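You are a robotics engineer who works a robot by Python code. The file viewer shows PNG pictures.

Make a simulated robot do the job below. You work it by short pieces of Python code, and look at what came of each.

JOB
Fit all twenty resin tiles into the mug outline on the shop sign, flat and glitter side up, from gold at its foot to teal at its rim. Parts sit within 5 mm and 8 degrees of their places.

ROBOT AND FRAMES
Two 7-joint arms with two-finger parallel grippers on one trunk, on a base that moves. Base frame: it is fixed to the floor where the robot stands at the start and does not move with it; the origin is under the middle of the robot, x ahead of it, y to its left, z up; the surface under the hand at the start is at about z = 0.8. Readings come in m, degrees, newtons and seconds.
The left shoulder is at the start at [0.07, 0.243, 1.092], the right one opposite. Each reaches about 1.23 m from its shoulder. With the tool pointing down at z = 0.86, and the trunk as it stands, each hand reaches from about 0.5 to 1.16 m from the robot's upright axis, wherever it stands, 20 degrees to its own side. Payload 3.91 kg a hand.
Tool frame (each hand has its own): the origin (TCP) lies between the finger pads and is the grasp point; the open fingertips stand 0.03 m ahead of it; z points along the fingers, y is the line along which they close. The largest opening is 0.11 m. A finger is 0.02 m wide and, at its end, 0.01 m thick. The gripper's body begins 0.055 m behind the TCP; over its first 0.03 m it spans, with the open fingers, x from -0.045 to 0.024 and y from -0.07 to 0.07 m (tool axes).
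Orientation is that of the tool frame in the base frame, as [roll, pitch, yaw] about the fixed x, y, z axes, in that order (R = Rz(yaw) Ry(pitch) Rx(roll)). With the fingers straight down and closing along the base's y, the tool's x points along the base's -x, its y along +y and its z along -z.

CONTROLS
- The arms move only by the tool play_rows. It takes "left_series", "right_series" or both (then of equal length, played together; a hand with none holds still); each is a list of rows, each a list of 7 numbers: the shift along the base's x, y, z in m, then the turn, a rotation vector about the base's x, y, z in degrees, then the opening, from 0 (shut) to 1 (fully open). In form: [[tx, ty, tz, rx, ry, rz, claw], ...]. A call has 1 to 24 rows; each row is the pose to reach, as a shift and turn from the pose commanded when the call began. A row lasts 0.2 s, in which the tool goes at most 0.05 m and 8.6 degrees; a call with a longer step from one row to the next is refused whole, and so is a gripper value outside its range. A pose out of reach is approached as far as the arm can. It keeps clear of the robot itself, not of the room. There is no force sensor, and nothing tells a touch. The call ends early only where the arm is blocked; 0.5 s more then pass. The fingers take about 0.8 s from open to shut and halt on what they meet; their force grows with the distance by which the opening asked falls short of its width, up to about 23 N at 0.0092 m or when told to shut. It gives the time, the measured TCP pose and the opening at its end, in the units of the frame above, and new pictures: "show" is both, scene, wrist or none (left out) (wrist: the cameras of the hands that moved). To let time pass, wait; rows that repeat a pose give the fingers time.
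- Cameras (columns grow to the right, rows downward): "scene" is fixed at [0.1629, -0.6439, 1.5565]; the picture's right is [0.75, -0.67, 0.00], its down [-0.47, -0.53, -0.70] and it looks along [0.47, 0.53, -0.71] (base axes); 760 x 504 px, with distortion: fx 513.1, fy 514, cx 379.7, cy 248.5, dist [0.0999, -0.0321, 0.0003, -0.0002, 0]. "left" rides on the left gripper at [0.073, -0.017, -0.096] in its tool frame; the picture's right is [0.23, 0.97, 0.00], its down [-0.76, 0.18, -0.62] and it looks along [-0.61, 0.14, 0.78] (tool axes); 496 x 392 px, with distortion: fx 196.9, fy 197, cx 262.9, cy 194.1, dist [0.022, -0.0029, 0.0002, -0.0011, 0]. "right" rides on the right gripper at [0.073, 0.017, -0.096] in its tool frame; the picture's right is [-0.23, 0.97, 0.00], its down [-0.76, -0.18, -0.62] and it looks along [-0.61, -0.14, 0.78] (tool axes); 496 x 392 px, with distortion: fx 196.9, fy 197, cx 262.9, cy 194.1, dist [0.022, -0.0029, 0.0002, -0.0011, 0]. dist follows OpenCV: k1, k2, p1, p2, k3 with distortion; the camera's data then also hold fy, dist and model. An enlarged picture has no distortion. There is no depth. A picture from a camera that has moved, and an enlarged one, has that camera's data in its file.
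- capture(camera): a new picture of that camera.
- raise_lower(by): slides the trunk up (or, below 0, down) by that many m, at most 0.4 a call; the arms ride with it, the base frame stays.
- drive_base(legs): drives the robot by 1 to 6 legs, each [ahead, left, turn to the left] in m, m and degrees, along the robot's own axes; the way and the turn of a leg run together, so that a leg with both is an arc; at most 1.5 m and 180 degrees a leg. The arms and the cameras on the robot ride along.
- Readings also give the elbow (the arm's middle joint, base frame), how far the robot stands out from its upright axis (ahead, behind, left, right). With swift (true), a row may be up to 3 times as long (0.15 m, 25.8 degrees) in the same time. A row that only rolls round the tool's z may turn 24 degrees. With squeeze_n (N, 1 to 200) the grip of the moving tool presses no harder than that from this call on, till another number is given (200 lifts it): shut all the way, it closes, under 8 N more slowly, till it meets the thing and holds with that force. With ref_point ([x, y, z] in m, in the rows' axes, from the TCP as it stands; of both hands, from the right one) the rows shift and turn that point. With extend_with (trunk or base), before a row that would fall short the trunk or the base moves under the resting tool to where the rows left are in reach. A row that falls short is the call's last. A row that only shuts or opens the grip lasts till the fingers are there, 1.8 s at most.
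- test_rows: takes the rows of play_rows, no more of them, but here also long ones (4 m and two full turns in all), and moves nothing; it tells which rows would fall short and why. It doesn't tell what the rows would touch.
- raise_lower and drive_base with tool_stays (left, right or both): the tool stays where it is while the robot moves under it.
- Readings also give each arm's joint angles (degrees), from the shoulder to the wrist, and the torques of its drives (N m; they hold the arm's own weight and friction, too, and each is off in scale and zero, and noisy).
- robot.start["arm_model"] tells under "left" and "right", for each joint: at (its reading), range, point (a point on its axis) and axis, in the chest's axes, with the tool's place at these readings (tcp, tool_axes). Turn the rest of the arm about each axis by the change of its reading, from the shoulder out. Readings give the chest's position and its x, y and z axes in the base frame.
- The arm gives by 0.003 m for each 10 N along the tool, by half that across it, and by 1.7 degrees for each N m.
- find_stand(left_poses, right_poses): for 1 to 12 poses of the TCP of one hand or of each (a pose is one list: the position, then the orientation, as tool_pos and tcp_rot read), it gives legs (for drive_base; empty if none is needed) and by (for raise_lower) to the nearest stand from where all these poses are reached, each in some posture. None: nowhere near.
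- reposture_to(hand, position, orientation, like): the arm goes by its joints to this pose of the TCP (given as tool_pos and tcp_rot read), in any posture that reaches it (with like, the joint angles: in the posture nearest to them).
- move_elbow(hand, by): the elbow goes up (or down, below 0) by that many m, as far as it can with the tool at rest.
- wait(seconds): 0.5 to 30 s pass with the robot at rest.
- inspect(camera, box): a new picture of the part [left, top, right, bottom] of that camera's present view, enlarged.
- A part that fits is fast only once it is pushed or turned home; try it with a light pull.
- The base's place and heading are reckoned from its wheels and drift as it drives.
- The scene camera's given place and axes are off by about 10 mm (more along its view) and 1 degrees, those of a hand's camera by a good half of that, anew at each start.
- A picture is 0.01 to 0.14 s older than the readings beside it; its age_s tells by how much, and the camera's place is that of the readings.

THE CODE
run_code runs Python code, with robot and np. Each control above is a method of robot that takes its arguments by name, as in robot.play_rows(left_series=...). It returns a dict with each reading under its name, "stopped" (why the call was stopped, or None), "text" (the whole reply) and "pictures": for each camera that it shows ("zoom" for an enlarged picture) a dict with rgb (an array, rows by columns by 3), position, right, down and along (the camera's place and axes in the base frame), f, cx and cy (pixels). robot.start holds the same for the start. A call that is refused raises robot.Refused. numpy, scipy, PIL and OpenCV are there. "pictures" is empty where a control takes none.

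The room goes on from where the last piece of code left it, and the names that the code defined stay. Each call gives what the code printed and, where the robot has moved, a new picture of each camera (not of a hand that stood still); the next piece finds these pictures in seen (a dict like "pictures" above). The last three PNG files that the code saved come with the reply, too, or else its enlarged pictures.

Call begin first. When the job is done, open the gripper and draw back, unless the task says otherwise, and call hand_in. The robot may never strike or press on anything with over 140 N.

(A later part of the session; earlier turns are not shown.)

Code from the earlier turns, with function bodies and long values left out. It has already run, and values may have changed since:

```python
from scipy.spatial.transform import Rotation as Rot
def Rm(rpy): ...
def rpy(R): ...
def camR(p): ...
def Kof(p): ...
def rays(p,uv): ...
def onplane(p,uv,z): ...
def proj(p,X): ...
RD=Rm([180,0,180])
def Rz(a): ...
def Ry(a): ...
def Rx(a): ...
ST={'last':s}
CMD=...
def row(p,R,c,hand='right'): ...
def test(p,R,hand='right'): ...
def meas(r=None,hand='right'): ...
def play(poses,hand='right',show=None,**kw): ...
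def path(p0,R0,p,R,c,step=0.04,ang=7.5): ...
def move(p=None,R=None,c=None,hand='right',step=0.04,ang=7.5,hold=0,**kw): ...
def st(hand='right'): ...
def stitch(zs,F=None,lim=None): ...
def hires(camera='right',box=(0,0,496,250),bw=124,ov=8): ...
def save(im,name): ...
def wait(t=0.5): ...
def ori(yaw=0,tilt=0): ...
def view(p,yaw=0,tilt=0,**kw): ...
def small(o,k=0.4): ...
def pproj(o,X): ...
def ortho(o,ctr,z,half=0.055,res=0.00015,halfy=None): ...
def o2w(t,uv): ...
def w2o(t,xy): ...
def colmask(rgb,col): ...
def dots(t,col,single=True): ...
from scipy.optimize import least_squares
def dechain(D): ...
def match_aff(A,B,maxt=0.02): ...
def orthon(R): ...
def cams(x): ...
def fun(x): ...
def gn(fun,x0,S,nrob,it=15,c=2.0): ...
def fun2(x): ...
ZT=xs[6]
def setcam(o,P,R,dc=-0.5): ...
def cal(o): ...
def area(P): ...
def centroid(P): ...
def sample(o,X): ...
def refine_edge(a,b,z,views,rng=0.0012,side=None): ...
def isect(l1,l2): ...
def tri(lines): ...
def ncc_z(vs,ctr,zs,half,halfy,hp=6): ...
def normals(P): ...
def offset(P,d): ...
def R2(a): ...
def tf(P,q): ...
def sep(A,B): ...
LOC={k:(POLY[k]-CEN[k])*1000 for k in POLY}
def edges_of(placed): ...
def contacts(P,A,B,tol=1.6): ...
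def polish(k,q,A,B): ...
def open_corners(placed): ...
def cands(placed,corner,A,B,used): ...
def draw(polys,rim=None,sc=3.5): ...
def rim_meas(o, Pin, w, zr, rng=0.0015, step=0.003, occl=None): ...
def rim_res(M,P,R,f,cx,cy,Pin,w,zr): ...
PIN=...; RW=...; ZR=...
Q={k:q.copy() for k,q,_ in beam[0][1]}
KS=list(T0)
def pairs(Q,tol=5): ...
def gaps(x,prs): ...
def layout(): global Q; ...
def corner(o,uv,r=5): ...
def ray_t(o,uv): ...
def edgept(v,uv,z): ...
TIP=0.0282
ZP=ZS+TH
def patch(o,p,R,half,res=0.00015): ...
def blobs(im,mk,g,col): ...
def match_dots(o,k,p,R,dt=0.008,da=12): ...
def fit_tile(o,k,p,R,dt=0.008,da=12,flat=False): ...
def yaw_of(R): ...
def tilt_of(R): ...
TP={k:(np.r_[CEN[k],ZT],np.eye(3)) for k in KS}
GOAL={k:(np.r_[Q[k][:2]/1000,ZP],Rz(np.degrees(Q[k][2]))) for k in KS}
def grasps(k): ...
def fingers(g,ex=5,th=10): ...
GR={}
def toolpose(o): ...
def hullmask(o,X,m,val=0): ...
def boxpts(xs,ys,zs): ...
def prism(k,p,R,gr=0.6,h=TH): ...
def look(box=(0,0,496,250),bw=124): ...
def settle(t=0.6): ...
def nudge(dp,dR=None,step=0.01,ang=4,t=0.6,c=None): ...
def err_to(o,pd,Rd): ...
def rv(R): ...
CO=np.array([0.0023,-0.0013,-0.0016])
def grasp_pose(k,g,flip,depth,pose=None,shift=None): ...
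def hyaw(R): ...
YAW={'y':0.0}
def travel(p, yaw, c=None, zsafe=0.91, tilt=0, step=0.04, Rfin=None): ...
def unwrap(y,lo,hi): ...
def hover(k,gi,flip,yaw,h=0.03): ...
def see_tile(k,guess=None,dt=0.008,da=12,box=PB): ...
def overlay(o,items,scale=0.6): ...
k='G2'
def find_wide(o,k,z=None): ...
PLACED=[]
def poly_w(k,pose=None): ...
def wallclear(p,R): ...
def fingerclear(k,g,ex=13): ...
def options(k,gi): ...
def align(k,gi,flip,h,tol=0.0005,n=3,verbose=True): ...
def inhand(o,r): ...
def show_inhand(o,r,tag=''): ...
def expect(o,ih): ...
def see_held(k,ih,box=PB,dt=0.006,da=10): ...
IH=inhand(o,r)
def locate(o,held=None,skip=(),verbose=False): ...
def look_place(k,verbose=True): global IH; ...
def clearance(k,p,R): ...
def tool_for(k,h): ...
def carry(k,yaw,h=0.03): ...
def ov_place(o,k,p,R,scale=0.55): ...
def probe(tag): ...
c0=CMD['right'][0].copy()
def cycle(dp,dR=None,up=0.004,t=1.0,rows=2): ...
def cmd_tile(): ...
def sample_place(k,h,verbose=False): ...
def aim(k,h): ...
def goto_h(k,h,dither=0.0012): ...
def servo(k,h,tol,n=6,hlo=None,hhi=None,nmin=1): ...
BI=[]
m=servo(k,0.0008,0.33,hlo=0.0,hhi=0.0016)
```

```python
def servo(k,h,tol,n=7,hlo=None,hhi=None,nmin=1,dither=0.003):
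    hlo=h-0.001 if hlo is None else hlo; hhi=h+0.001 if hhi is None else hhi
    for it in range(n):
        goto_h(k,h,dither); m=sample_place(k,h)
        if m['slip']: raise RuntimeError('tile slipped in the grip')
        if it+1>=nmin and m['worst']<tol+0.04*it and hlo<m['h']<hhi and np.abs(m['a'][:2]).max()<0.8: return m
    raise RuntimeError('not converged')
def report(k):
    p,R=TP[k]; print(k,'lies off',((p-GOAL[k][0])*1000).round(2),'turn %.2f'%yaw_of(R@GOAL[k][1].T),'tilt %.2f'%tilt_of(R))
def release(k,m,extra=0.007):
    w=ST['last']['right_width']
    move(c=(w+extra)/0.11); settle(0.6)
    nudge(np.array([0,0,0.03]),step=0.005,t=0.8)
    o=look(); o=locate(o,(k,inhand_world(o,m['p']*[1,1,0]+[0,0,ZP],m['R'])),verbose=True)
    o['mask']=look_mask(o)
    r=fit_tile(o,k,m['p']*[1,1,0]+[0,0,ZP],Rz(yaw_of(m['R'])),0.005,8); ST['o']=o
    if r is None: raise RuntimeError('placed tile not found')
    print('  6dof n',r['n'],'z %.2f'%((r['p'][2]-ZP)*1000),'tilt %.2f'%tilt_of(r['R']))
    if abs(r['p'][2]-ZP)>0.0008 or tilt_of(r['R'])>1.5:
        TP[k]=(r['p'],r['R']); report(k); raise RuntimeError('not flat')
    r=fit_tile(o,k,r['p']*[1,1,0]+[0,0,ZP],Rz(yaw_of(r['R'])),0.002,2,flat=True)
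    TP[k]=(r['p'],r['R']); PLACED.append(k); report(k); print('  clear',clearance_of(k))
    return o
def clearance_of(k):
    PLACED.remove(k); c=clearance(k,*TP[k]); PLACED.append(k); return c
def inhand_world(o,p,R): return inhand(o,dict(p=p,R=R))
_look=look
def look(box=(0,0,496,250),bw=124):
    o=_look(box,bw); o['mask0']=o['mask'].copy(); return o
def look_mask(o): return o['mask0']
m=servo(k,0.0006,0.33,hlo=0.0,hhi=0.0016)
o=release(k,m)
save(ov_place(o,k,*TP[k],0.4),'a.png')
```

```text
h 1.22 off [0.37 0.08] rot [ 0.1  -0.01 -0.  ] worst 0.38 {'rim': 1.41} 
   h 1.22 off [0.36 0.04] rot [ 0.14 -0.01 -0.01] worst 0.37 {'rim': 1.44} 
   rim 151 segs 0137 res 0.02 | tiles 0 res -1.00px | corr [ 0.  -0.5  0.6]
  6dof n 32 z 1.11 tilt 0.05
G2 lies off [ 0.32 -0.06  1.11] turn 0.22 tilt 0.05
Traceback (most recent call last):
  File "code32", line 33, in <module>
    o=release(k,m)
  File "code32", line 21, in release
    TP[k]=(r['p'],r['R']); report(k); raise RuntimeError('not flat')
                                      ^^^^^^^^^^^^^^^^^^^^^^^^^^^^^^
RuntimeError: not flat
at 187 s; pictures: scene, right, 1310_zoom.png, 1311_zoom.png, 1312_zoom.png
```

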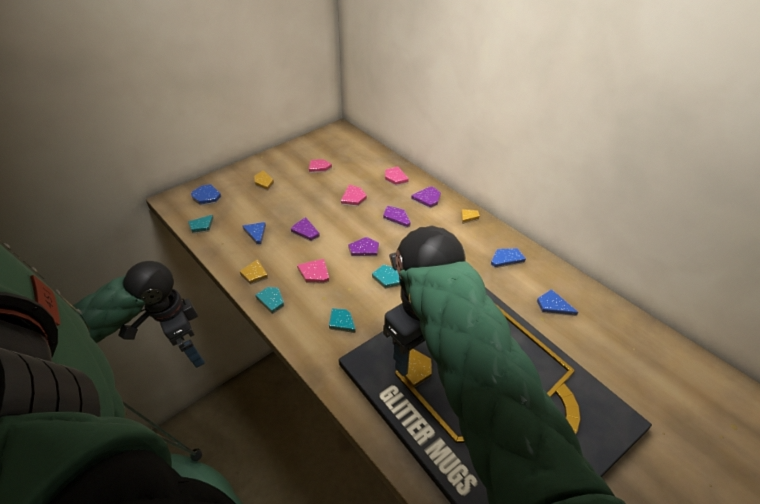

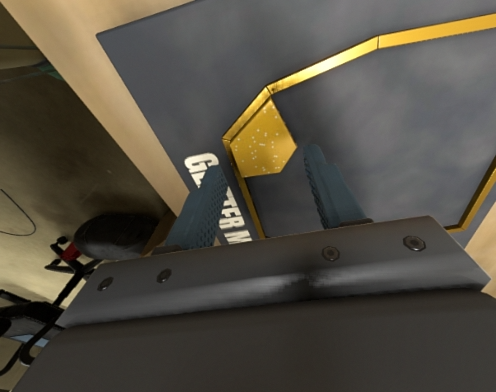

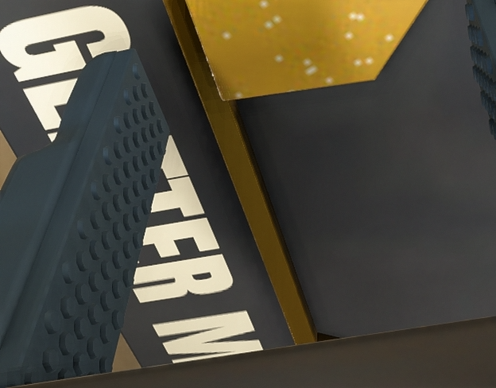

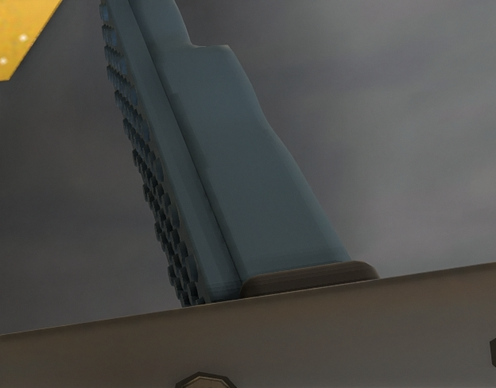

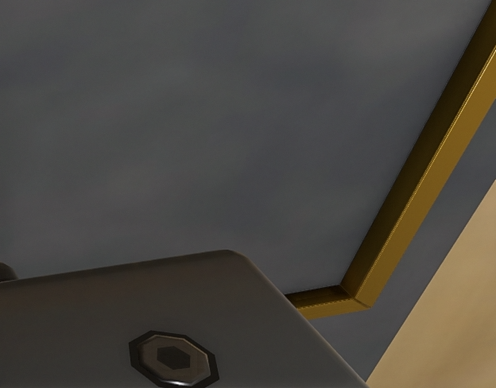

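```python
ZP=0.83512; TH=0.013
def prism(k,p,R,gr=0.6,h=0.013):
    P=offset(LOC[k],gr)/1000
    return p+np.r_[np.c_[P,np.zeros(len(P))],np.c_[P,np.full(len(P),-h)]]@R.T
GOAL={k:(np.r_[Q[k][:2]/1000,ZP],Rz(np.degrees(Q[k][2]))) for k in KS}
r=fit_tile(ST['o'],'G2',*GOAL['G2'],0.002,2,flat=True); TP['G2']=(r['p'],r['R']); PLACED.append('G2'); report('G2')
def align(k,gi,flip,h,tol=0.0008,ztol=0.0005,n=3):
    g=GR[k][gi]
    for it in range(n+1):
        o,r=see_tile(k)
        if r is None: raise RuntimeError('tile lost')
        pd,Rd=grasp_pose(k,g,flip,-h,(r['p'],Rz(yaw_of(r['R'])))); dp,dR=err_to(o,pd,Rd); a=rv(dR)
        ok=np.abs(dp[:2]).max()<tol and abs(dp[2])<ztol and abs(a[2])<0.8
        if ok or it==n: break
        gain=1.0 if np.abs(dp).max()>0.002 else 0.7
        nudge(dp*gain,Rz(a[2]),step=0.005,t=0.9)
    print(' align',it,'n',r['n'],round(r['e'],2),'tile-map',((r['p']-TP[k][0])*1000).round(1),'tilt',round(tilt_of(r['R']),2),'err',(dp*1000).round(2),a.round(2))
    return o,r,dp
def pick(k,gi,flip,yaw,depth=0.004,force=14):
    global IH
    g=GR[k][gi]
    for tries in range(2):
        assert fingerclear(k,g)[0]>1,fingerclear(k,g)
        assert min(wallclear(*grasp_pose(k,g,flip,depth)))>=15,wallclear(*grasp_pose(k,g,flip,depth))
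        hover(k,gi,flip,yaw)
        o,r=see_tile(k)
        if r is not None: break
        o=look(); r=find_wide(o,k); ST['o']=o
        if r is None: raise RuntimeError('tile not seen')
        print('MOVED',(r['p']-TP[k][0])*1000,yaw_of(r['R'])); TP[k]=(np.r_[r['p'][:2],ZT],Rz(yaw_of(r['R'])))
    align(k,gi,flip,0.004,tol=0.0015,ztol=0.002,n=2)
    o,r,dp=align(k,gi,flip,-depth,n=4)
    IH=inhand(o,r)
    move(c=(g['w']+6)/110); move(c=0.0,squeeze_n=force); settle(0.6)
    o,r=see_held(k,IH); show_inhand(o,r,' shut'); IH=inhand(o,r); w0=ST['last']['right_width']
    assert abs(w0*1000-g['w'])<3,(w0,g['w'])
    nudge(np.array([0,0,0.02]),step=0.005)
    o,r=see_held(k,IH); show_inhand(o,r,' lifted'); ih=inhand(o,r)
    assert np.linalg.norm(ih[0]-IH[0])<0.001 and np.abs(ih[1][:2,2]).max()<np.radians(2)
    IH=ih
def over_nb(k,gi): return sorted(GR[k][gi]['nb']&set(PLACED))
def tip_gap(k):
    # lowest fingertip corner below the tile's top plane
    w=ST['last']['right_width']; X=boxpts((-0.01,0.01),(-w/2-0.013,w/2+0.013),(TIP,))
    return -((X-IH[0])@IH[1][:,2]).min()
def place(k,gi,yaw,go=True):
    global BI
    if go: carry(k,yaw)
    BI=[]; sample_place(k,0.03,True)
    m=servo(k,0.016,0.55,hlo=0.0135,hhi=0.018)
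    d=tip_gap(k); nb=over_nb(k,gi)
    h=d+0.0010 if nb else 0.0009
    print('  tips %.2f below top; over'%(d*1000),nb,'release height %.1f'%(h*1000))
    m=servo(k,h,0.36,hlo=(d+0.0002) if nb else -0.0004,hhi=h+0.0008)
    return release(k,m)
def finish_pic(k):
    o=ST['o']
    try: save(overlay(o,[(m,*TP[m]) for m in PLACED if (TP[m][0]-o['position'])@o['along']>0.04],0.35),'a.png')
    except Exception as e: print(e)
for kk,gi_ in (('G1',1),('G3',0),('G3',1),('G3',2),('G4',1),('G4',2)): options(kk,gi_)
finish_pic('G2')
```

```text
G2 lies off [ 0.32 -0.06  0.  ] turn 0.23 tilt 0.00
G1 1 flip 0 pick [0.626 0.266 0.838] [-93.] place [-217.] wall (248, 9) fing (np.float64(59.5), 'B1')
G1 1 flip 1 pick [0.626 0.266 0.838] [-273.   87.] place [-37.] wall (247, 60) fing (np.float64(59.5), 'B1')
G3 0 flip 0 pick [ 0.901 -0.138  0.838] [45.] place [-101.] wall (-38, 432) fing (np.float64(43.6), 'U1')
G3 0 flip 1 pick [ 0.901 -0.138  0.838] [-135.] place [-281.] wall (-56, 441) fing (np.float64(43.6), 'U1')
G3 1 flip 0 pick [ 0.904 -0.134  0.838] [49.] place [-98.] wall (-42, 430) fing (np.float64(38.2), 'U1')
G3 1 flip 1 pick [ 0.904 -0.134  0.838] [-131.] place [-278.] wall (-55, 433) fing (np.float64(38.2), 'U1')
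G3 2 flip 0 pick [ 0.896 -0.128  0.838] [-201.] place [13.] wall (-46, 422) fing (np.float64(33.8), 'U1')
G3 2 flip 1 pick [ 0.896 -0.128  0.838] [-21.] place [-167.] wall (-18, 428) fing (np.float64(33.8), 'U1')
G4 1 flip 0 pick [0.453 0.038 0.838] [-100.] place [-274.] wall (418, 239) fing (np.float64(38.1), 'P4')
G4 1 flip 1 pick [0.453 0.038 0.838] [-280.   80.] place [-94.] wall (415, 283) fing (np.float64(38.1), 'P4')
G4 2 flip 0 pick [0.464 0.024 0.838] [7.] place [-167.] wall (430, 276) fing (np.float64(9.5), 'T3')
G4 2 flip 1 pick [0.464 0.024 0.838] [-173.] place [13.] wall (377, 279) fing (np.float64(9.5), 'T3')
at 187 s; pictures: a.png
```

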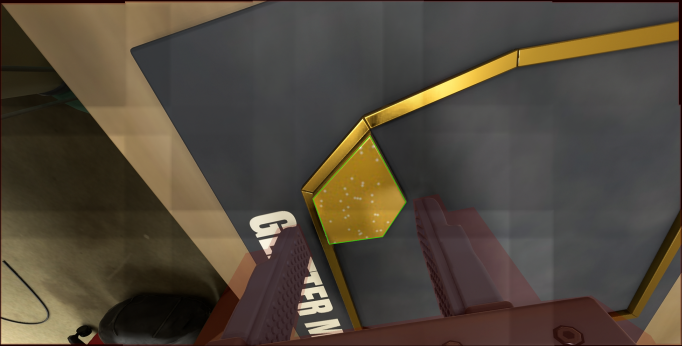

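```python
k='G1'
try:
    pick(k,1,1,87)
    place(k,1,-37)
finally: finish_pic(k)
```

```text
t 195.9 pos [0.6259 0.2607 0.9097] rot [-179.8, 0.1, -94.7] w 0.0631 err [-2.2005 -4.4517 39.1786] [ 0.09 -0.21 -1.99] q [89.0, 3.8, -87.5, 97.4, -91.2, 92.4, -171.8] elb [0.6136, -0.2423, 1.0804] chest [0.0056, 0.0019, 1.091] base [-0.0016, -0.0025, 0.1]
 align 2 n 30 0.05 tile-map [-0.1  0.1  0.6] tilt 0.06 err [ -1.12   7.23 -54.71] [0.   0.19 2.01]
 align 4 n 30 0.04 tile-map [ 0.2  0.4 -0.1] tilt 0.11 err [ -3.5    8.2  -40.12] [0.03 0.14 2.51]
 shut n 14 e 0.04 in tool [-8.22  2.52 64.39] depth -36.19 yaw -95.19 tilt xy [-0.06  0.06] w 0.0
Traceback (most recent call last):
  File "code34", line 4, in <module>
    pick(k,1,1,87)
    ~~~~^^^^^^^^^^
  File "code33", line 37, in pick
    assert abs(w0*1000-g['w'])<3,(w0,g['w'])
           ^^^^^^^^^^^^^^^^^^^^^
AssertionError: (0.0, np.float64(37.561708407312075))
at 210 s; pictures: scene, right, a.png
```

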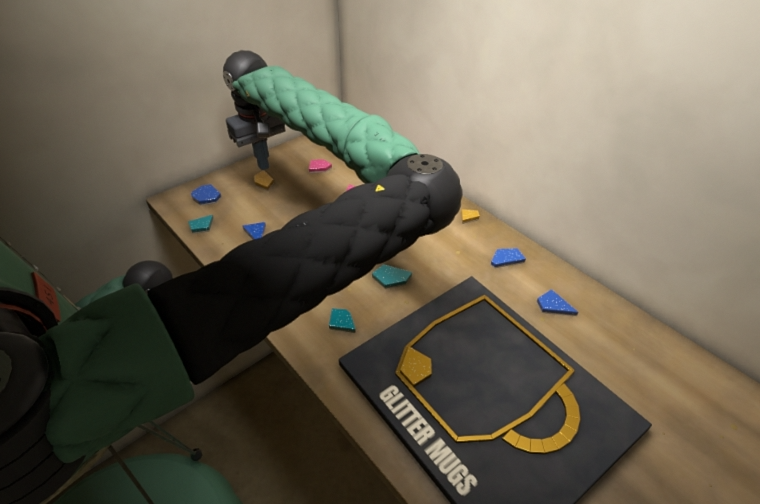

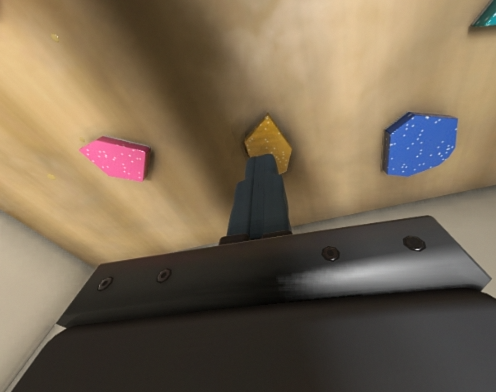

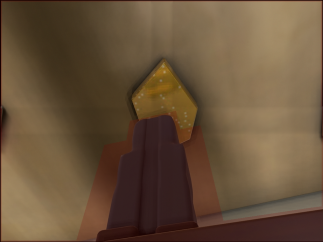

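```python
print(ST['last']['text'][:900]); print([a for a in ST['last'].keys()])
def resync():
    global CO
    p,R=meas(); CMD['right']=[p,R,CMD['right'][2]]; CO=np.zeros(3)
def play(poses,hand='right',show=None,**kw):
    out=None
    for i in range(0,len(poses),24):
        ch=poses[i:i+24]
        a={hand+'_series':[row(p,R,c,hand) for p,R,c in ch]}; a.update(kw)
        out=robot.play_rows(**a); ST['last']=out
        p,R=meas(out,hand); e=np.linalg.norm(p+CO-ch[-1][0]); ea=np.linalg.norm(rv(R@ch[-1][1].T))
        if out['stopped'] or 'short' in out['text'] or e>0.008 or ea>2:
            print('OFF TRACK',out['stopped'],e,ea); print(out['text'][:1500])
            CMD[hand][2]=ch[-1][2]; resync(); raise RuntimeError('stopped')
        CMD[hand]=[np.array(ch[-1][0],float),ch[-1][1],ch[-1][2]]
    return out
resync(); st()
move(CMD['right'][0]+[0,0,0.04],Rz(-10)@CMD['right'][1],c=0.6,step=0.02,ang=4); settle(); st()
pd,Rd=grasp_pose('G1',GR['G1'][1],1,0.004)
print(test(pd,Rd)['text'])
```

```text
clock: 209.8
left_tool_pos: [0.3238, 0.1586, 0.5787]
left_tcp_rot: [-176.1, 7.6, 170.0]
left_width: 0.1097
left_joint angles: [-29.0, 7.0, -14.1, 143.2, 2.1, -105.1, 6.0]
left_joint torques: [-5.77, 0.79, -0.41, 15.24, 0.1, 0.19, 0.02]
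left_elbow: [-0.1577, 0.2982, 0.6018]
right_tool_pos: [0.6305, 0.2576, 0.8785]
right_tcp_rot: [-180.0, 0.0, -95.2]
right_width: 0.0
right_joint angles: [88.8, 4.1, -90.8, 97.0, -91.7, 89.1, -171.9]
right_joint torques: [31.73, -1.51, 13.44, 1.01, -0.18, -0.03, -0.12]
right_elbow: [0.6102, -0.245, 1.0795]
trunk travel left (down, up): [-0.537, 0.403]
robot x, y, heading: [-0.0016, -0.0025, 0.1]
stands out: [0.706, 0.27, 0.375, 0.324]
chest position: [0.006, 0.0018, 1.0909]
chest axes: [[1.0, 0.0, -0.0057], [0.0, 1.0, -0.0016], [0.0057, 0.0016, 1.0]]
['stopped', 'text', 'clock', 'left_tool_pos', 'left_tcp_rot', 'left_width', 'left_joint angles', 'left_joint torques', 'left_elbow', 'right_tool_pos', 'right_tcp_rot', 'right_width', 'right_joint angles', 'right_joint torques', 'right_elbow', 'trunk travel left (down, up)', 'robot x, y, heading', 'stands out', 'chest position', 'chest axes', 'pictures']
t 209.8 pos [0.6305 0.2576 0.8785] rot [-180.0, 0.0, -95.2] w 0.0 err [0. 0. 0.] [0. 0. 0.] q [88.8, 4.1, -90.8, 97.0, -91.7, 89.1, -171.9] elb [0.6102, -0.245, 1.0795] chest [0.006, 0.0018, 1.0909] base [-0.0016, -0.0025, 0.1]
t 211.4 pos [0.6293 0.2586 0.9194] rot [-179.9, 0.1, -105.0] w 0.0663 err [-1.2  1.   0.9] [ 0.07 -0.12  0.2 ] q [90.9, 4.1, -88.7, 97.1, -89.4, 91.0, -162.1] elb [0.6141, -0.2432, 1.1003] chest [0.0059, 0.0018, 1.0909] base [-0.0016, -0.0025, 0.1]
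right hand would fall short: row 1 (row 1: joint 7 at its end (1 is at the shoulder); short by 0.009 m and 2.0 degrees; another posture of the arm reaches the last pose; with extend_with the robot looks for a place from which the rows are in reach)
at 211 s; pictures: scene, right
```

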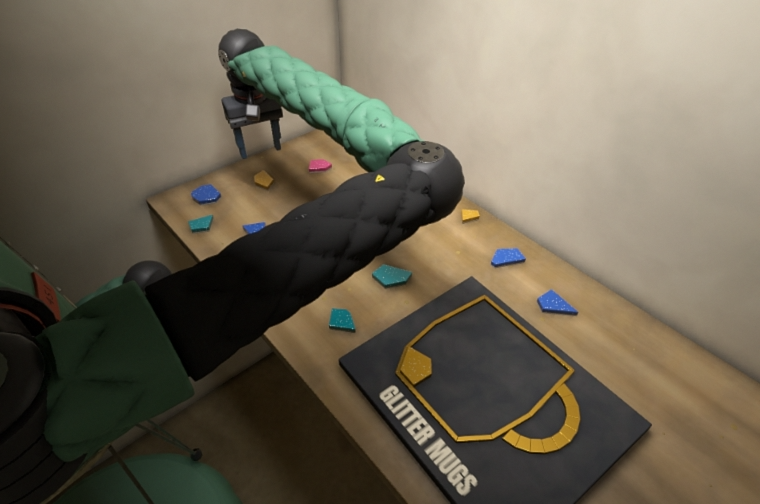

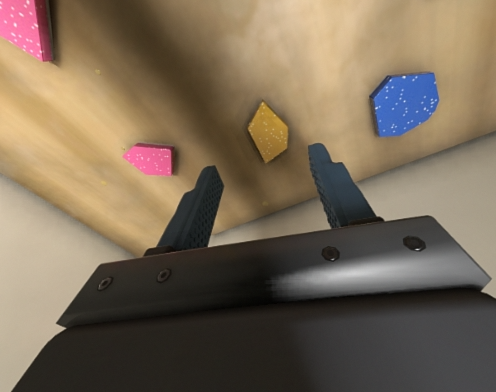

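```python
YAW['y']=75
travel([0.62,0.10,0.93],60)
travel([0.62,0.10,0.93],-235); st()
r=robot.move_elbow(hand='right',by=0.25); ST['last']=r; st(); settle(); resync()
travel([0.62,0.15,0.93],-250); st()
pd,Rd=grasp_pose('G1',GR['G1'][1],1,0.004)
print(test(pd,Rd)['text'])
```

```text
t 223.7 pos [0.6187 0.1004 0.9286] rot [-179.7, 0.2, -55.0] w 0.0663 err [-1.3  0.4 -1.4] [ 0.34 -0.13 -0.  ] q [96.4, 20.9, -93.3, 112.3, -85.2, 86.5, 146.1] elb [0.5847, -0.4018, 1.1454] chest [0.006, -0.0, 1.0913] base [-0.0016, -0.0025, 0.1]
t 225.9 pos [0.619  0.1006 0.9281] rot [-179.8, 0.2, -55.0] w 0.0663 err [-1.   0.6 -1.9] [ 0.28 -0.05 -0.  ] q [126.6, 10.3, -125.7, 112.3, -61.2, 54.5, 136.0] elb [0.5144, -0.3109, 1.3928] chest [0.0058, 0.0003, 1.0909] base [-0.0016, -0.0025, 0.1]
t 228.2 pos [0.6199 0.149  0.9283] rot [179.9, 0.1, -70.0] w 0.0663 err [-0.1 -1.  -1.7] [0.06 0.13 0.  ] q [127.3, 4.6, -125.7, 108.1, -56.9, 53.6, 150.2] elb [0.5134, -0.2533, 1.4042] chest [0.0068, 0.0015, 1.0912] base [-0.0016, -0.0025, 0.1]
every row is in reach
at 228 s; pictures: scene, right
```

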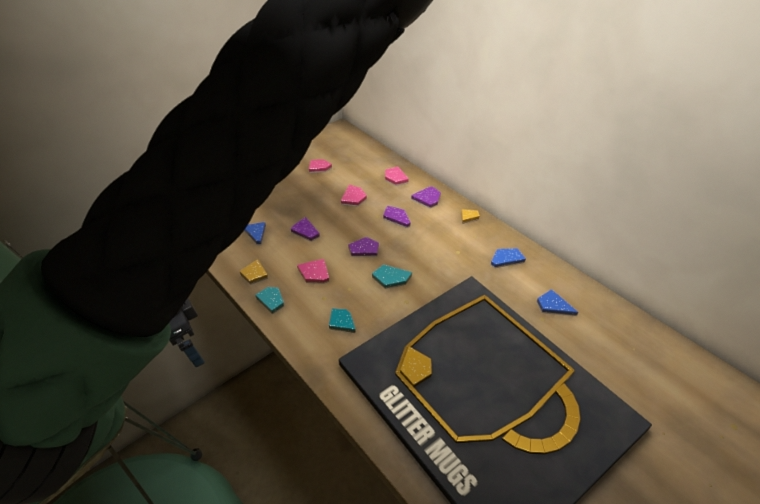

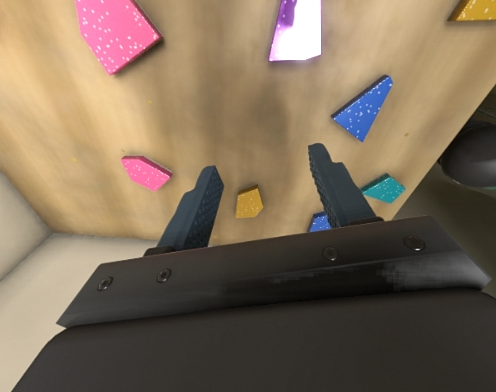

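```python
_play=play
def play(poses,**kw):
    for p,R,c in poses:
        wc=wallclear(p-CO,R); assert min(wc)>=10,('wall',p,hyaw(R),wc)
    return _play(poses,**kw)
_align=align
def align(k,gi,flip,h,**kw):
    o,r,dp=_align(k,gi,flip,h,**kw); assert np.abs(dp).max()<0.003; return o,r,dp
k='G1'
try:
    pick(k,1,1,-273)
    place(k,1,-37)
finally: finish_pic(k)
```

```text
t 230.6 pos [0.6267 0.2667 0.8715] rot [-180.0, -0.5, -92.5] w 0.0633 err [ 0.8995  0.2483 -0.6214] [-0.5   0.02  0.21] q [124.3, -10.1, -128.1, 96.3, -50.9, 50.1, 172.0] elb [0.5169, -0.1219, 1.3676] chest [0.0058, 0.0035, 1.0903] base [-0.0016, -0.0025, 0.1]
Traceback (most recent call last):
  File "code37", line 9, in align
    o,r,dp=_align(k,gi,flip,h,**kw); assert np.abs(dp).max()<0.003; return o,r,dp
           ~~~~~~^^^^^^^^^^^^^^^^^^
  File "code33", line 17, in align
    nudge(dp*gain,Rz(a[2]),step=0.005,t=0.9)
    ~~~~~^^^^^^^^^^^^^^^^^^^^^^^^^^^^^^^^^^^
  File "code21", line 25, in nudge
    p0,R0,_=CMD['right']; move(p0+dp,R0 if dR is None else dR@R0,c=c,step=step,ang=ang); settle(t)
                          ~~~~^^^^^^^^^^^^^^^^^^^^^^^^^^^^^^^^^^^^^^^^^^^^^^^^^^^^^^^^^
  File "code4", line 29, in move
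    return play(ps,hand,**kw)
TypeError: play() takes 1 positional argument but 2 were given
at 231 s; pictures: scene, right, a.png
```

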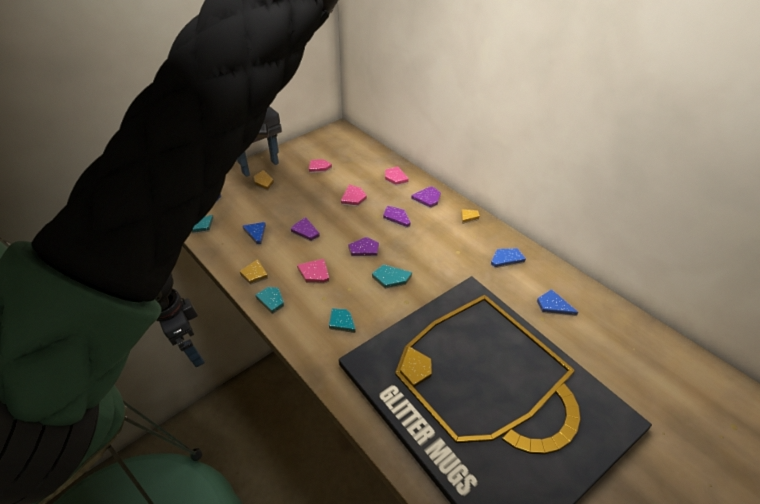

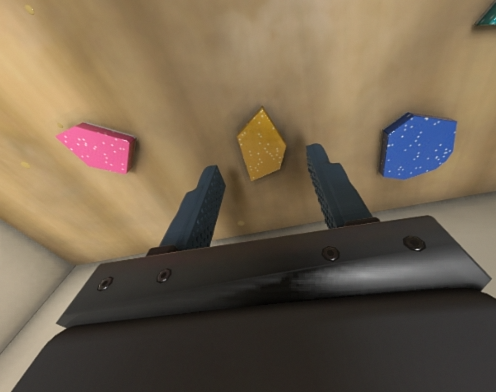

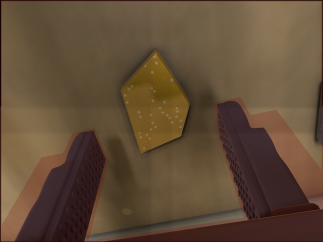

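```python
def play(poses,hand='right',**kw):
    for p,R,c in poses:
        wc=wallclear(p-CO,R); assert min(wc)>=10,('wall',p,hyaw(R),wc)
    return _play(poses,hand,**kw)
nudge(np.array([0,0,0.03]))
r=robot.move_elbow(hand='right',by=0.05); ST['last']=r; st()
try:
    pick(k,1,1,-273)
    place(k,1,-37)
finally: finish_pic(k)
```

```text
t 233.5 pos [0.6252 0.2673 0.9006] rot [-180.0, -0.3, -92.5] w 0.0633 err [-0.6005  0.8483 -1.5214] [-0.3   0.01  0.21] q [134.1, -15.8, -135.0, 96.4, -32.7, 44.6, 159.8] elb [0.4582, -0.0718, 1.4309] chest [0.0048, 0.0036, 1.0906] base [-0.0016, -0.0025, 0.1]
t 235.4 pos [0.6247 0.267  0.8726] rot [180.0, -0.4, -92.5] w 0.0633 err [-1.1005  0.5483  0.4786] [-0.4   0.02  0.21] q [132.4, -17.2, -136.5, 96.4, -33.2, 42.4, 160.3] elb [0.4645, -0.0602, 1.415] chest [0.0048, 0.0022, 1.0905] base [-0.0016, -0.0025, 0.1]
 align 1 n 30 0.04 tile-map [-0.7  0.2  0.2] tilt 0.05 err [-0.81  0.15 -0.26] [ 0.44  0.01 -0.2 ]
 align 1 n 30 0.04 tile-map [0.  0.4 0. ] tilt 0.03 err [0.22 0.15 0.4 ] [0.13 0.24 0.29]
 shut n 29 e 0.03 in tool [-0.54 -2.3  23.18] depth 5.02 yaw -92.98 tilt xy [0.39 0.05] w 0.0378
 lifted n 29 e 0.05 in tool [-0.55 -2.3  23.19] depth 5.01 yaw -92.98 tilt xy [0.4  0.04] w 0.0378
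t 254.3 pos [ 0.5245 -0.4548  0.8873] rot [179.9, -0.5, 143.0] w 0.0378 err [ 1.8756  0.7422 -1.0118] [0.1  0.05 0.01] q [117.6, 85.7, -120.0, 131.2, -89.9, 86.8, -98.0] elb [0.1424, -0.7792, 1.1123] chest [0.0038, -0.0037, 1.0923] base [-0.0016, -0.0025, 0.1]
   rim 91 segs 34567 res 0.06 | tiles 1 res 0.45px | corr [-0.7  0.7  0.2]
   h 29.79 off [1.22 0.21] rot [ 0.16  0.04 -0.12] worst 1.30 {'rim': 2.06} 
   h 16.14 off [-0.27 -0.12] rot [ 0.19  0.05 -0.11] worst 0.36 {'rim': 0.71} 
  tips 5.11 below top; over [] release height 0.9
   h 1.32 off [-0.07  0.16] rot [ 0.18  0.02 -0.16] worst 0.23 {'rim': 0.89} 
   rim 93 segs 34567 res 0.05 | tiles 1 res 0.36px | corr [-0.3  0.3  0.1]
  6dof n 30 z -0.37 tilt 0.05
G1 lies off [-0.46  0.79  0.  ] turn -0.02 tilt 0.00
  clear {'rim': 0.47}
at 265 s; pictures: scene, right, a.png
```

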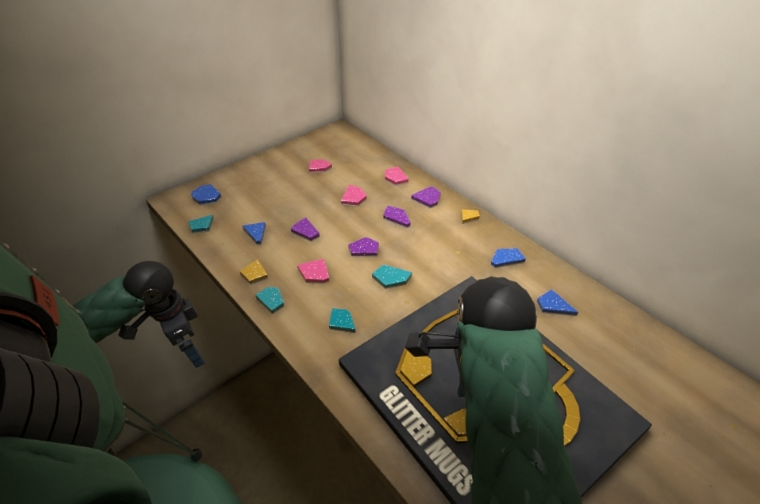

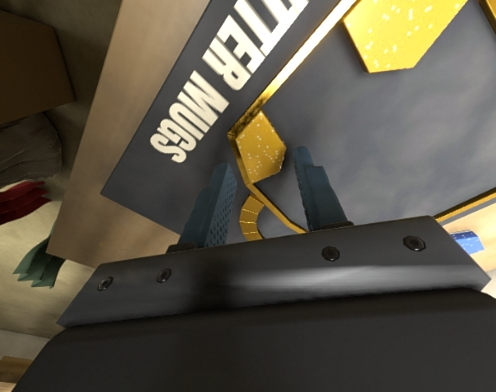

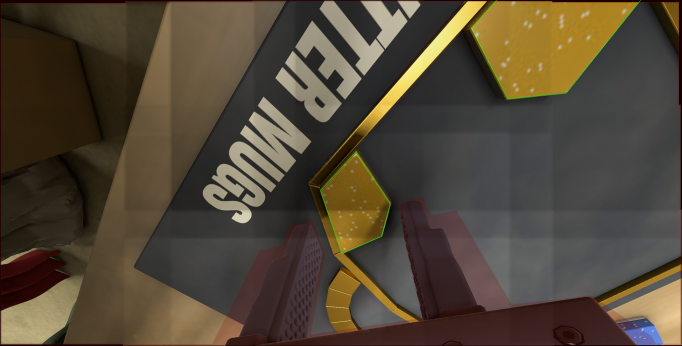

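```python
OV=[]
def overview(p,yaw,tilt=5):
    travel(p,yaw,c=1.0,tilt=tilt); settle(0.6)
    o=look(); OV.append(o); return o
def locate_rim(o):
    keep=list(PLACED); return locate(o,skip=keep,verbose=True)
for p,y in (([0.53,-0.40,0.95],0),([0.55,-0.40,0.95],-90),([0.53,-0.40,0.95],-180),([0.55,-0.40,0.95],-270)):
    o=locate_rim(overview(p,y))
    for m in PLACED:
        r=fit_tile(o,m,*TP[m],0.003,2)
        if r: print('   ',m,r['n'],'%.2f'%r['e'],((r['p']-GOAL[m][0])*1000).round(2),rv(r['R']@GOAL[m][1].T).round(2))
save(ov_place(o,'G1',*TP['G1'],0.4),'a.png')
```

```text
rim 120 segs 023456 res 0.02 | tiles 0 res -1.00px | corr [ 0.8 -0.4  1. ]
    G2 31 0.03 [-0.02 -0.02 -0.05] [-0.06  0.2   0.21]
    G1 30 0.03 [-0.27  0.68  0.05] [-0.09  0.1   0.18]
   rim 204 segs 1234567 res 0.02 | tiles 0 res -1.00px | corr [-0.2 -0.3 -0.3]
    G2 30 0.07 [-0.21 -0.07 -0.44] [ 0.26 -0.24  0.18]
    G1 30 0.03 [-0.5   0.6  -0.36] [-0.16 -0.14  0.16]
   rim 167 segs 0123456 res 0.02 | tiles 0 res -1.00px | corr [-0.3 -0.1 -0.7]
    G2 31 0.03 [-0.09 -0.03 -0.09] [ 0.13 -0.01  0.19]
    G1 30 0.03 [-0.37  0.66  0.01] [ 0.03 -0.17  0.12]
   rim 276 segs 01234567 res 0.02 | tiles 0 res -1.00px | corr [ 0.2 -0.9  0.2]
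    G2 31 0.03 [-0.09  0.02 -0.25] [0.04 0.01 0.2 ]
    G1 29 0.05 [-0.43  0.68 -0.11] [ 0.01 -0.4   0.11]
at 281 s; pictures: scene, right, a.png
```

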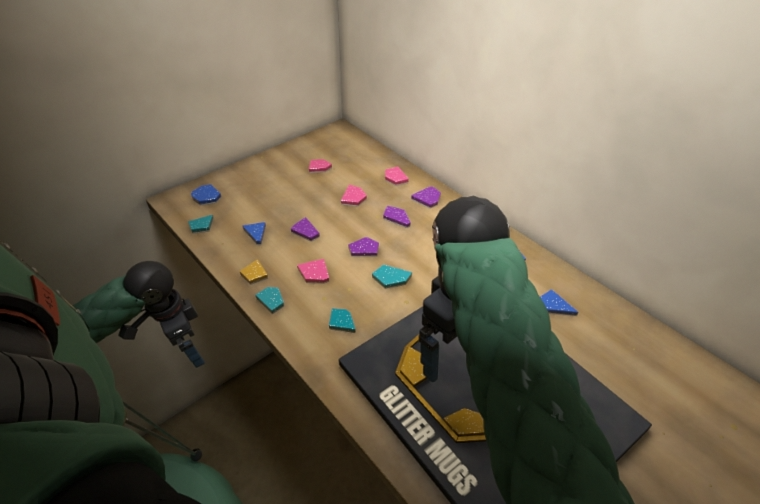

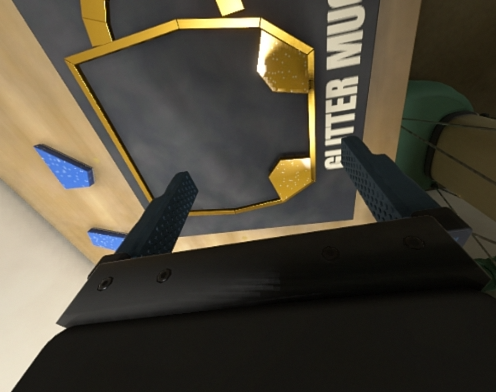

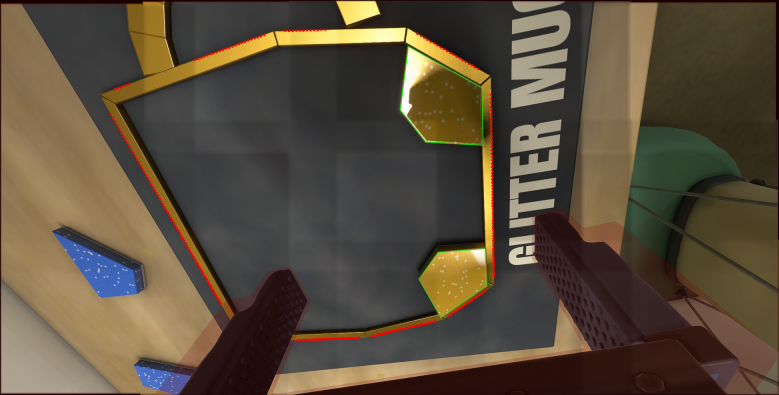

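```python
def flat_update(views,ks):
    for m in ks:
        est=[]
        for o in views:
            d=TP[m][0]-o['position']
            if d@o['along']<0.04: continue
            r=fit_tile(o,m,*TP[m],0.004,4)
            if r and r['n']>=12: est.append(np.r_[r['p'],yaw_of(r['R']@GOAL[m][1].T),tilt_of(r['R'])])
        if not est: print(m,'not seen'); continue
        e=np.mean(est,0); old=TP[m][0]
        TP[m]=(np.r_[e[:2],ZP],Rz(e[3])@GOAL[m][1])
        print(m,len(est),'off',((e[:3]-GOAL[m][0])*1000).round(2),'turn %.2f tilt %.2f'%(e[3],e[4]),'chg',((e[:2]-old[:2])*1000).round(2),'sd',(np.std(est,0)[:3]*1000).round(2))
ZP=0.83497
GOAL={k:(np.r_[Q[k][:2]/1000,ZP],Rz(np.degrees(Q[k][2]))) for k in KS}
OL=[locate(o,skip=list(PLACED)) for o in OV]
flat_update(OL,PLACED)
CV=[]
for p,y in (([0.5325,-0.344,0.888],-94),([0.523,-0.456,0.888],-37)):
    travel(p,y,c=0.55); settle(0.6); o=look(); CV.append(o); o=locate_rim(o)
    for m in PLACED:
        r=fit_tile(o,m,*TP[m],0.003,2)
        if r: print('   ',m,r['n'],'%.2f'%r['e'],'vs known',((r['p']-TP[m][0])*1000).round(2),rv(r['R']@TP[m][1].T).round(2))
    o2=locate(CV[-1],verbose=True)
    res=rim_res(o2['M'],o2['position'],camR(o2),o2['f'],o2['cx'],o2['cy'],PIN,RW,ZR)*1000
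    print({(int(a),int(b)):(int(((o2['M'][:,0]==a)&(o2['M'][:,1]==b)).sum()),round(float(np.median(res[(o2['M'][:,0]==a)&(o2['M'][:,1]==b)])),2)) for a,b in set(map(tuple,o2['M'][:,:2]))})
save(ov_place(o,'G1',*TP['G1'],0.3),'a.png')
```

```text
G2 4 off [-0.1  -0.02 -0.05] turn 0.19 tilt 0.20 chg [-0.43  0.03] sd [0.07 0.03 0.14]
G1 4 off [-0.39  0.66  0.05] turn 0.14 tilt 0.23 chg [ 0.07 -0.13] sd [0.09 0.03 0.16]
   rim 159 segs 0137 res 0.02 | tiles 0 res -1.00px | corr [ 0.1 -0.2  0. ]
    G2 32 0.04 vs known [ 0.43 -0.04  0.18] [0.04 0.04 0.03]
   rim 159 segs 0137 res 0.03 | tiles 1 res 0.32px | corr [-1.  -0.4 -0.4]
{(1, 0): (31, 0.04), (7, 1): (36, -0.0), (3, 1): (60, 0.02), (0, 0): (32, -0.04)}
   rim 94 segs 34567 res 0.01 | tiles 0 res -1.00px | corr [-0.9 -0.4  0.3]
    G2 20 0.06 vs known [0.07 0.   0.3 ] [-0.07  0.16 -0.02]
    G1 30 0.04 vs known [0.06 0.05 0.12] [-0.02  0.03 -0.03]
   rim 94 segs 34567 res 0.05 | tiles 2 res 0.17px | corr [-1.1 -0.4  0.1]
{(7, 1): (24, -0.01), (6, 1): (6, 0.01), (5, 1): (12, -0.0), (3, 0): (32, 0.06), (4, 1): (20, -0.02)}
at 293 s; pictures: scene, right, a.png
```

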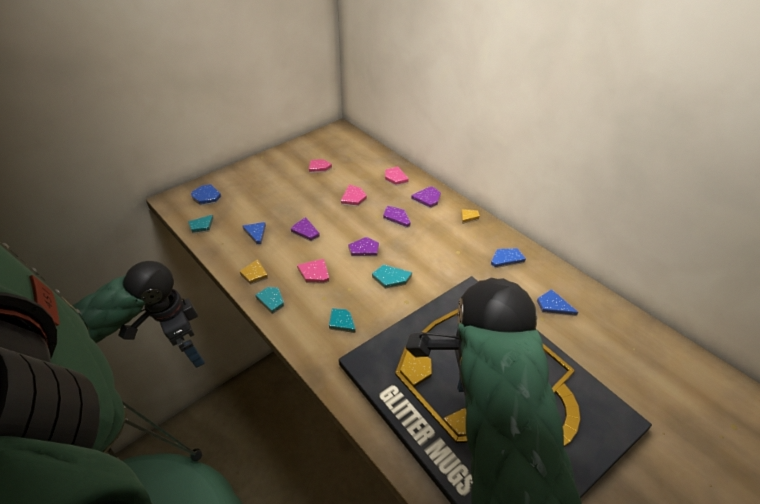

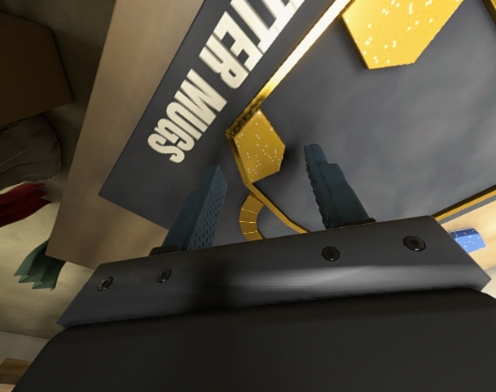

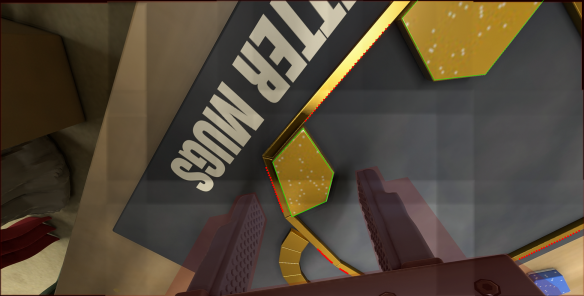

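```python
def seg_w(M,sig=0.2):
    key=M[:,0]*2+M[:,1]; n=np.array([(key==a).sum() for a in key]); return 0.12/(sig*np.sqrt(np.maximum(n,8)/3))
def rob(r): return np.sign(r)*np.sqrt(np.log1p(r*r))
def locate(o,held=None,skip=(),verbose=False):
    o=dict(o); P0=o['position'].copy(); R0=camR(o); base=o['mask0'].copy(); o['f32']=o['rgb'].astype(np.float32)
    if held is not None:
        m=base.astype(np.uint8); hullmask(o,prism(held[0],*expect(o,held[1])),m); base=m>0
    x=np.zeros(6)
    for it,rng in enumerate((0.003,0.001)):
        o['mask']=base; DM=[]
        for k in PLACED:
            if k in skip: continue
            p,R=TP[k]; d=p-o['position']
            if d@o['along']<0.04 or -d[2]/np.linalg.norm(d)<0.6: continue
            mm=match_dots(o,k,p,R,0.004 if it==0 else 0.002,2 if it==0 else 1)
            if mm is not None: DM.append((k,mm[0],mm[1]))
        m=base.astype(np.uint8)
        for k in PLACED: hullmask(o,prism(k,*TP[k],gr=1.5 if it==0 else 0.5),m)
        o['mask']=m>0
        M=rim_meas(o,PIN,RW,ZR,rng=rng,step=0.002); wm=seg_w(M) if len(M) else np.zeros(0)
        def parts(x):
            P=P0+x[:3]; R=Rot.from_rotvec(x[3:]).as_matrix()@R0
            a=rim_res(M,P,R,o['f'],o['cx'],o['cy'],PIN,RW,ZR); b=[]
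            for k,X,uv in DM:
                c=(TP[k][0]+X@TP[k][1].T-P)@R; b.append((c[:,:2]/c[:,2:]*o['f']+[o['cx'],o['cy']]-uv))
            return a,b
        def f(x,s_):
            a,b=parts(x); bb=np.concatenate([v.ravel() for v in b]) if b else np.zeros(0)
            return np.r_[rob(a/0.0003/s_)*s_*2.5*wm,rob(bb/1.0/s_)*s_/0.9,x[:3]/0.001,x[3:]/0.0015]
        if it==0: x=least_squares(f,x,args=(4,),x_scale=1e-3).x
        x=least_squares(f,x,args=(1,),x_scale=1e-3).x; a,b=parts(x)
        o=setcam(o,P0+x[:3],Rot.from_rotvec(x[3:]).as_matrix()@R0)
    o['mask']=base; o['M']=M; o['DM']=DM; o['prior']=(P0,R0)
    te=[np.median(np.linalg.norm(v,axis=1)) for v in b]; ra=np.median(np.abs(a))*1000 if len(M) else -1
    o['info']='rim %d segs %s res %.2f | tiles %s | corr %s'%(len(M),''.join(map(str,sorted(set(M[:,0].astype(int))))),ra,' '.join('%s:%.1f'%(d[0],e) for d,e in zip(DM,te)),(x[:3]*1000).round(1))
    o['good']=((len(M)>25 and len(set(M[:,0]))>=2 and ra<0.3) or len(DM)>=2) and (not te or np.median(te)<1.0)
    if verbose: print('  ',o['info'])
    return o
def joint(views,new=()):
    ks=[k for k in PLACED if any(d[0]==k for o in views for d in o['DM'])]; nv=len(views)
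    def f(x):
        r=[]; tp={k:(TP[k][0]+np.r_[x[6*nv+3*i:6*nv+3*i+2],0],Rz(np.degrees(x[6*nv+3*i+2]))@TP[k][1]) for i,k in enumerate(ks)}
        for j,o in enumerate(views):
            d=x[6*j:6*j+6]; P=o['position']+d[:3]; R=Rot.from_rotvec(d[3:]).as_matrix()@camR(o)
            if len(o['M']): r.append(rob(rim_res(o['M'],P,R,o['f'],o['cx'],o['cy'],PIN,RW,ZR)/0.0003)*2.5*seg_w(o['M']))
            for k,X,uv in o['DM']:
                c=(tp[k][0]+X@tp[k][1].T-P)@R; r.append(rob((c[:,:2]/c[:,2:]*o['f']+[o['cx'],o['cy']]-uv).ravel()/1.0)/0.4)
            r.append((P-o['prior'][0])/0.001); r.append(Rot.from_matrix(R@o['prior'][1].T).as_rotvec()/0.0015)
        for i,k in enumerate(ks):
            d=x[6*nv+3*i:6*nv+3*i+3]; r.append(rob(d/[0.00006,0.00006,0.002])*(0.02 if k in new else 1))
        f.tp=tp; return np.concatenate(r)
    so=least_squares(f,np.zeros(6*nv+3*len(ks)),x_scale=1e-3,max_nfev=30); f(so.x)
    ch={k:round(float(np.abs(poly_w(k,f.tp[k])-poly_w(k)).max()),2) for k in ks}
    TP.update(f.tp); print('  joint: seen',len(ks),'changed',{k:v for k,v in ch.items() if v>0.1})
    return ks
MC=np.array([0.613,-0.405])
def mug_view(yaw=None,z=0.98):
    yaw=YAW['y'] if yaw is None else yaw
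    travel(np.r_[MC+R2(np.radians(yaw))@[-0.025,0],z],yaw,c=1.0,tilt=5); settle(0.4)
    o=locate(look()); ST['o']=o; assert o['good'],o['info']; return o
def relayout():
    global GOAL
    free=[k for k in KS if k not in PLACED]
    if not free: return
    prs=[p for p in pairs(Q) if p[0] in free or p[4] in free]; isr=np.array([p[4]=='rim' for p in prs])
    fixed={k:np.r_[TP[k][0][:2]*1000,np.radians(yaw_of(TP[k][1]))] for k in PLACED}
    full=lambda x:np.concatenate([fixed[k] if k in fixed else x[3*free.index(k):3*free.index(k)+3] for k in KS])
    def f(x):
        d=(gaps(full(x),prs)-np.where(isr,1.2,1.83)[:,None])*np.where(isr,1.6,1)[:,None]
        return (d*np.where(d<0,1.5,1)).ravel()
    x=least_squares(f,np.concatenate([Q[k] for k in free])).x
    for i,k in enumerate(free): GOAL[k]=(np.r_[x[3*i:3*i+2]/1000,ZP],Rz(np.degrees(x[3*i+2])))
    g=gaps(full(x),prs); print('  planned joints min %.2f rim min %.2f'%(g[~isr].min(),g[isr].min() if isr.any() else 9))
def after(k,o_rel):
    o2=mug_view(); o1=locate(o_rel); joint([o1,o2],new=(k,)); report(k); print('  clear',clearance_of(k)); relayout()
relayout()
def tilted_pose(k,g,flip,depth,tilt,pose=None):
    p,R=grasp_pose(k,g,flip,depth,pose); tip=p-[0,0,TIP]; Rt=Rz(hyaw(R))@Ry(tilt)@RD
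    return tip-Rt[:,2]*TIP,Rt
for kk in ('G3','P2','U1','B3','B1'):
    for gi_,g in enumerate(GR[kk]):
        for fl in (0,1):
            out=[]
            for tl in (0,-10,-20,10,20):
                a=tilted_pose(kk,g,fl,0.006,tl); out.append(min(wallclear(*a)))
            if max(out)>=12: print(kk,gi_,g['kind'],'mar %.0f'%g['mar'],'flip',fl,'yaw %.0f'%hyaw(grasp_pose(kk,g,fl,0)[1]),'wall by tilt 0,-10,-20,10,20',out,fingerclear(kk,g)[0])
```

```text
planned joints min 1.36 rim min 0.88
G3 2 v mar 15 flip 1 yaw -21 wall by tilt 0,-10,-20,10,20 [-18, 1, 16, -40, -68] 33.8
P2 0 v mar 5 flip 1 yaw -20 wall by tilt 0,-10,-20,10,20 [-12, 6, 21, -34, -64] 27.6
P2 1 p mar 14 flip 0 yaw 162 wall by tilt 0,-10,-20,10,20 [-28, -53, -74, -8, 15] 31.8
P2 1 p mar 14 flip 1 yaw -18 wall by tilt 0,-10,-20,10,20 [4, 23, 38, -18, -50] 31.8
U1 1 p mar 10 flip 0 yaw 173 wall by tilt 0,-10,-20,10,20 [-31, -56, -78, -9, 14] 28.4
U1 1 p mar 10 flip 1 yaw -7 wall by tilt 0,-10,-20,10,20 [18, 37, 53, -17, -51] 28.4
U1 2 v mar 3 flip 1 yaw 32 wall by tilt 0,-10,-20,10,20 [2, 20, 33, -18, -36] 33.4
U1 3 v mar 22 flip 0 yaw -5 wall by tilt 0,-10,-20,10,20 [15, 34, 50, -22, -56] 28.5
B3 0 v mar 20 flip 0 yaw 153 wall by tilt 0,-10,-20,10,20 [1, -22, -41, 20, 41] 74.6
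B3 0 v mar 20 flip 1 yaw -27 wall by tilt 0,-10,-20,10,20 [20, 38, 52, -1, -21] 74.6
B3 1 v mar 15 flip 0 yaw -111 wall by tilt 0,-10,-20,10,20 [12, 4, -4, 21, 30] 92.0
B3 1 v mar 15 flip 1 yaw 69 wall by tilt 0,-10,-20,10,20 [6, 14, 23, -3, -11] 92.0
B1 1 v mar 3 flip 0 yaw 46 wall by tilt 0,-10,-20,10,20 [-8, 8, 20, -25, -40] 62.7
B1 1 v mar 3 flip 1 yaw -134 wall by tilt 0,-10,-20,10,20 [0, -18, -34, 15, 32] 62.7
B1 3 p mar 11 flip 1 yaw -24 wall by tilt 0,-10,-20,10,20 [-5, -16, -25, 4, 14] 31.1
B1 4 v mar 6 flip 0 yaw -150 wall by tilt 0,-10,-20,10,20 [-1, -13, -24, 12, 22] 45.9
B1 4 v mar 6 flip 1 yaw 30 wall by tilt 0,-10,-20,10,20 [-10, 3, 12, -22, -32] 45.9
B1 5 v mar 13 flip 0 yaw -92 wall by tilt 0,-10,-20,10,20 [-33, -59, -81, -12, 12] 65.9
B1 5 v mar 13 flip 1 yaw 88 wall by tilt 0,-10,-20,10,20 [17, 40, 56, -20, -54] 65.9
at 293 s; pictures: none, as the robot has not moved
```

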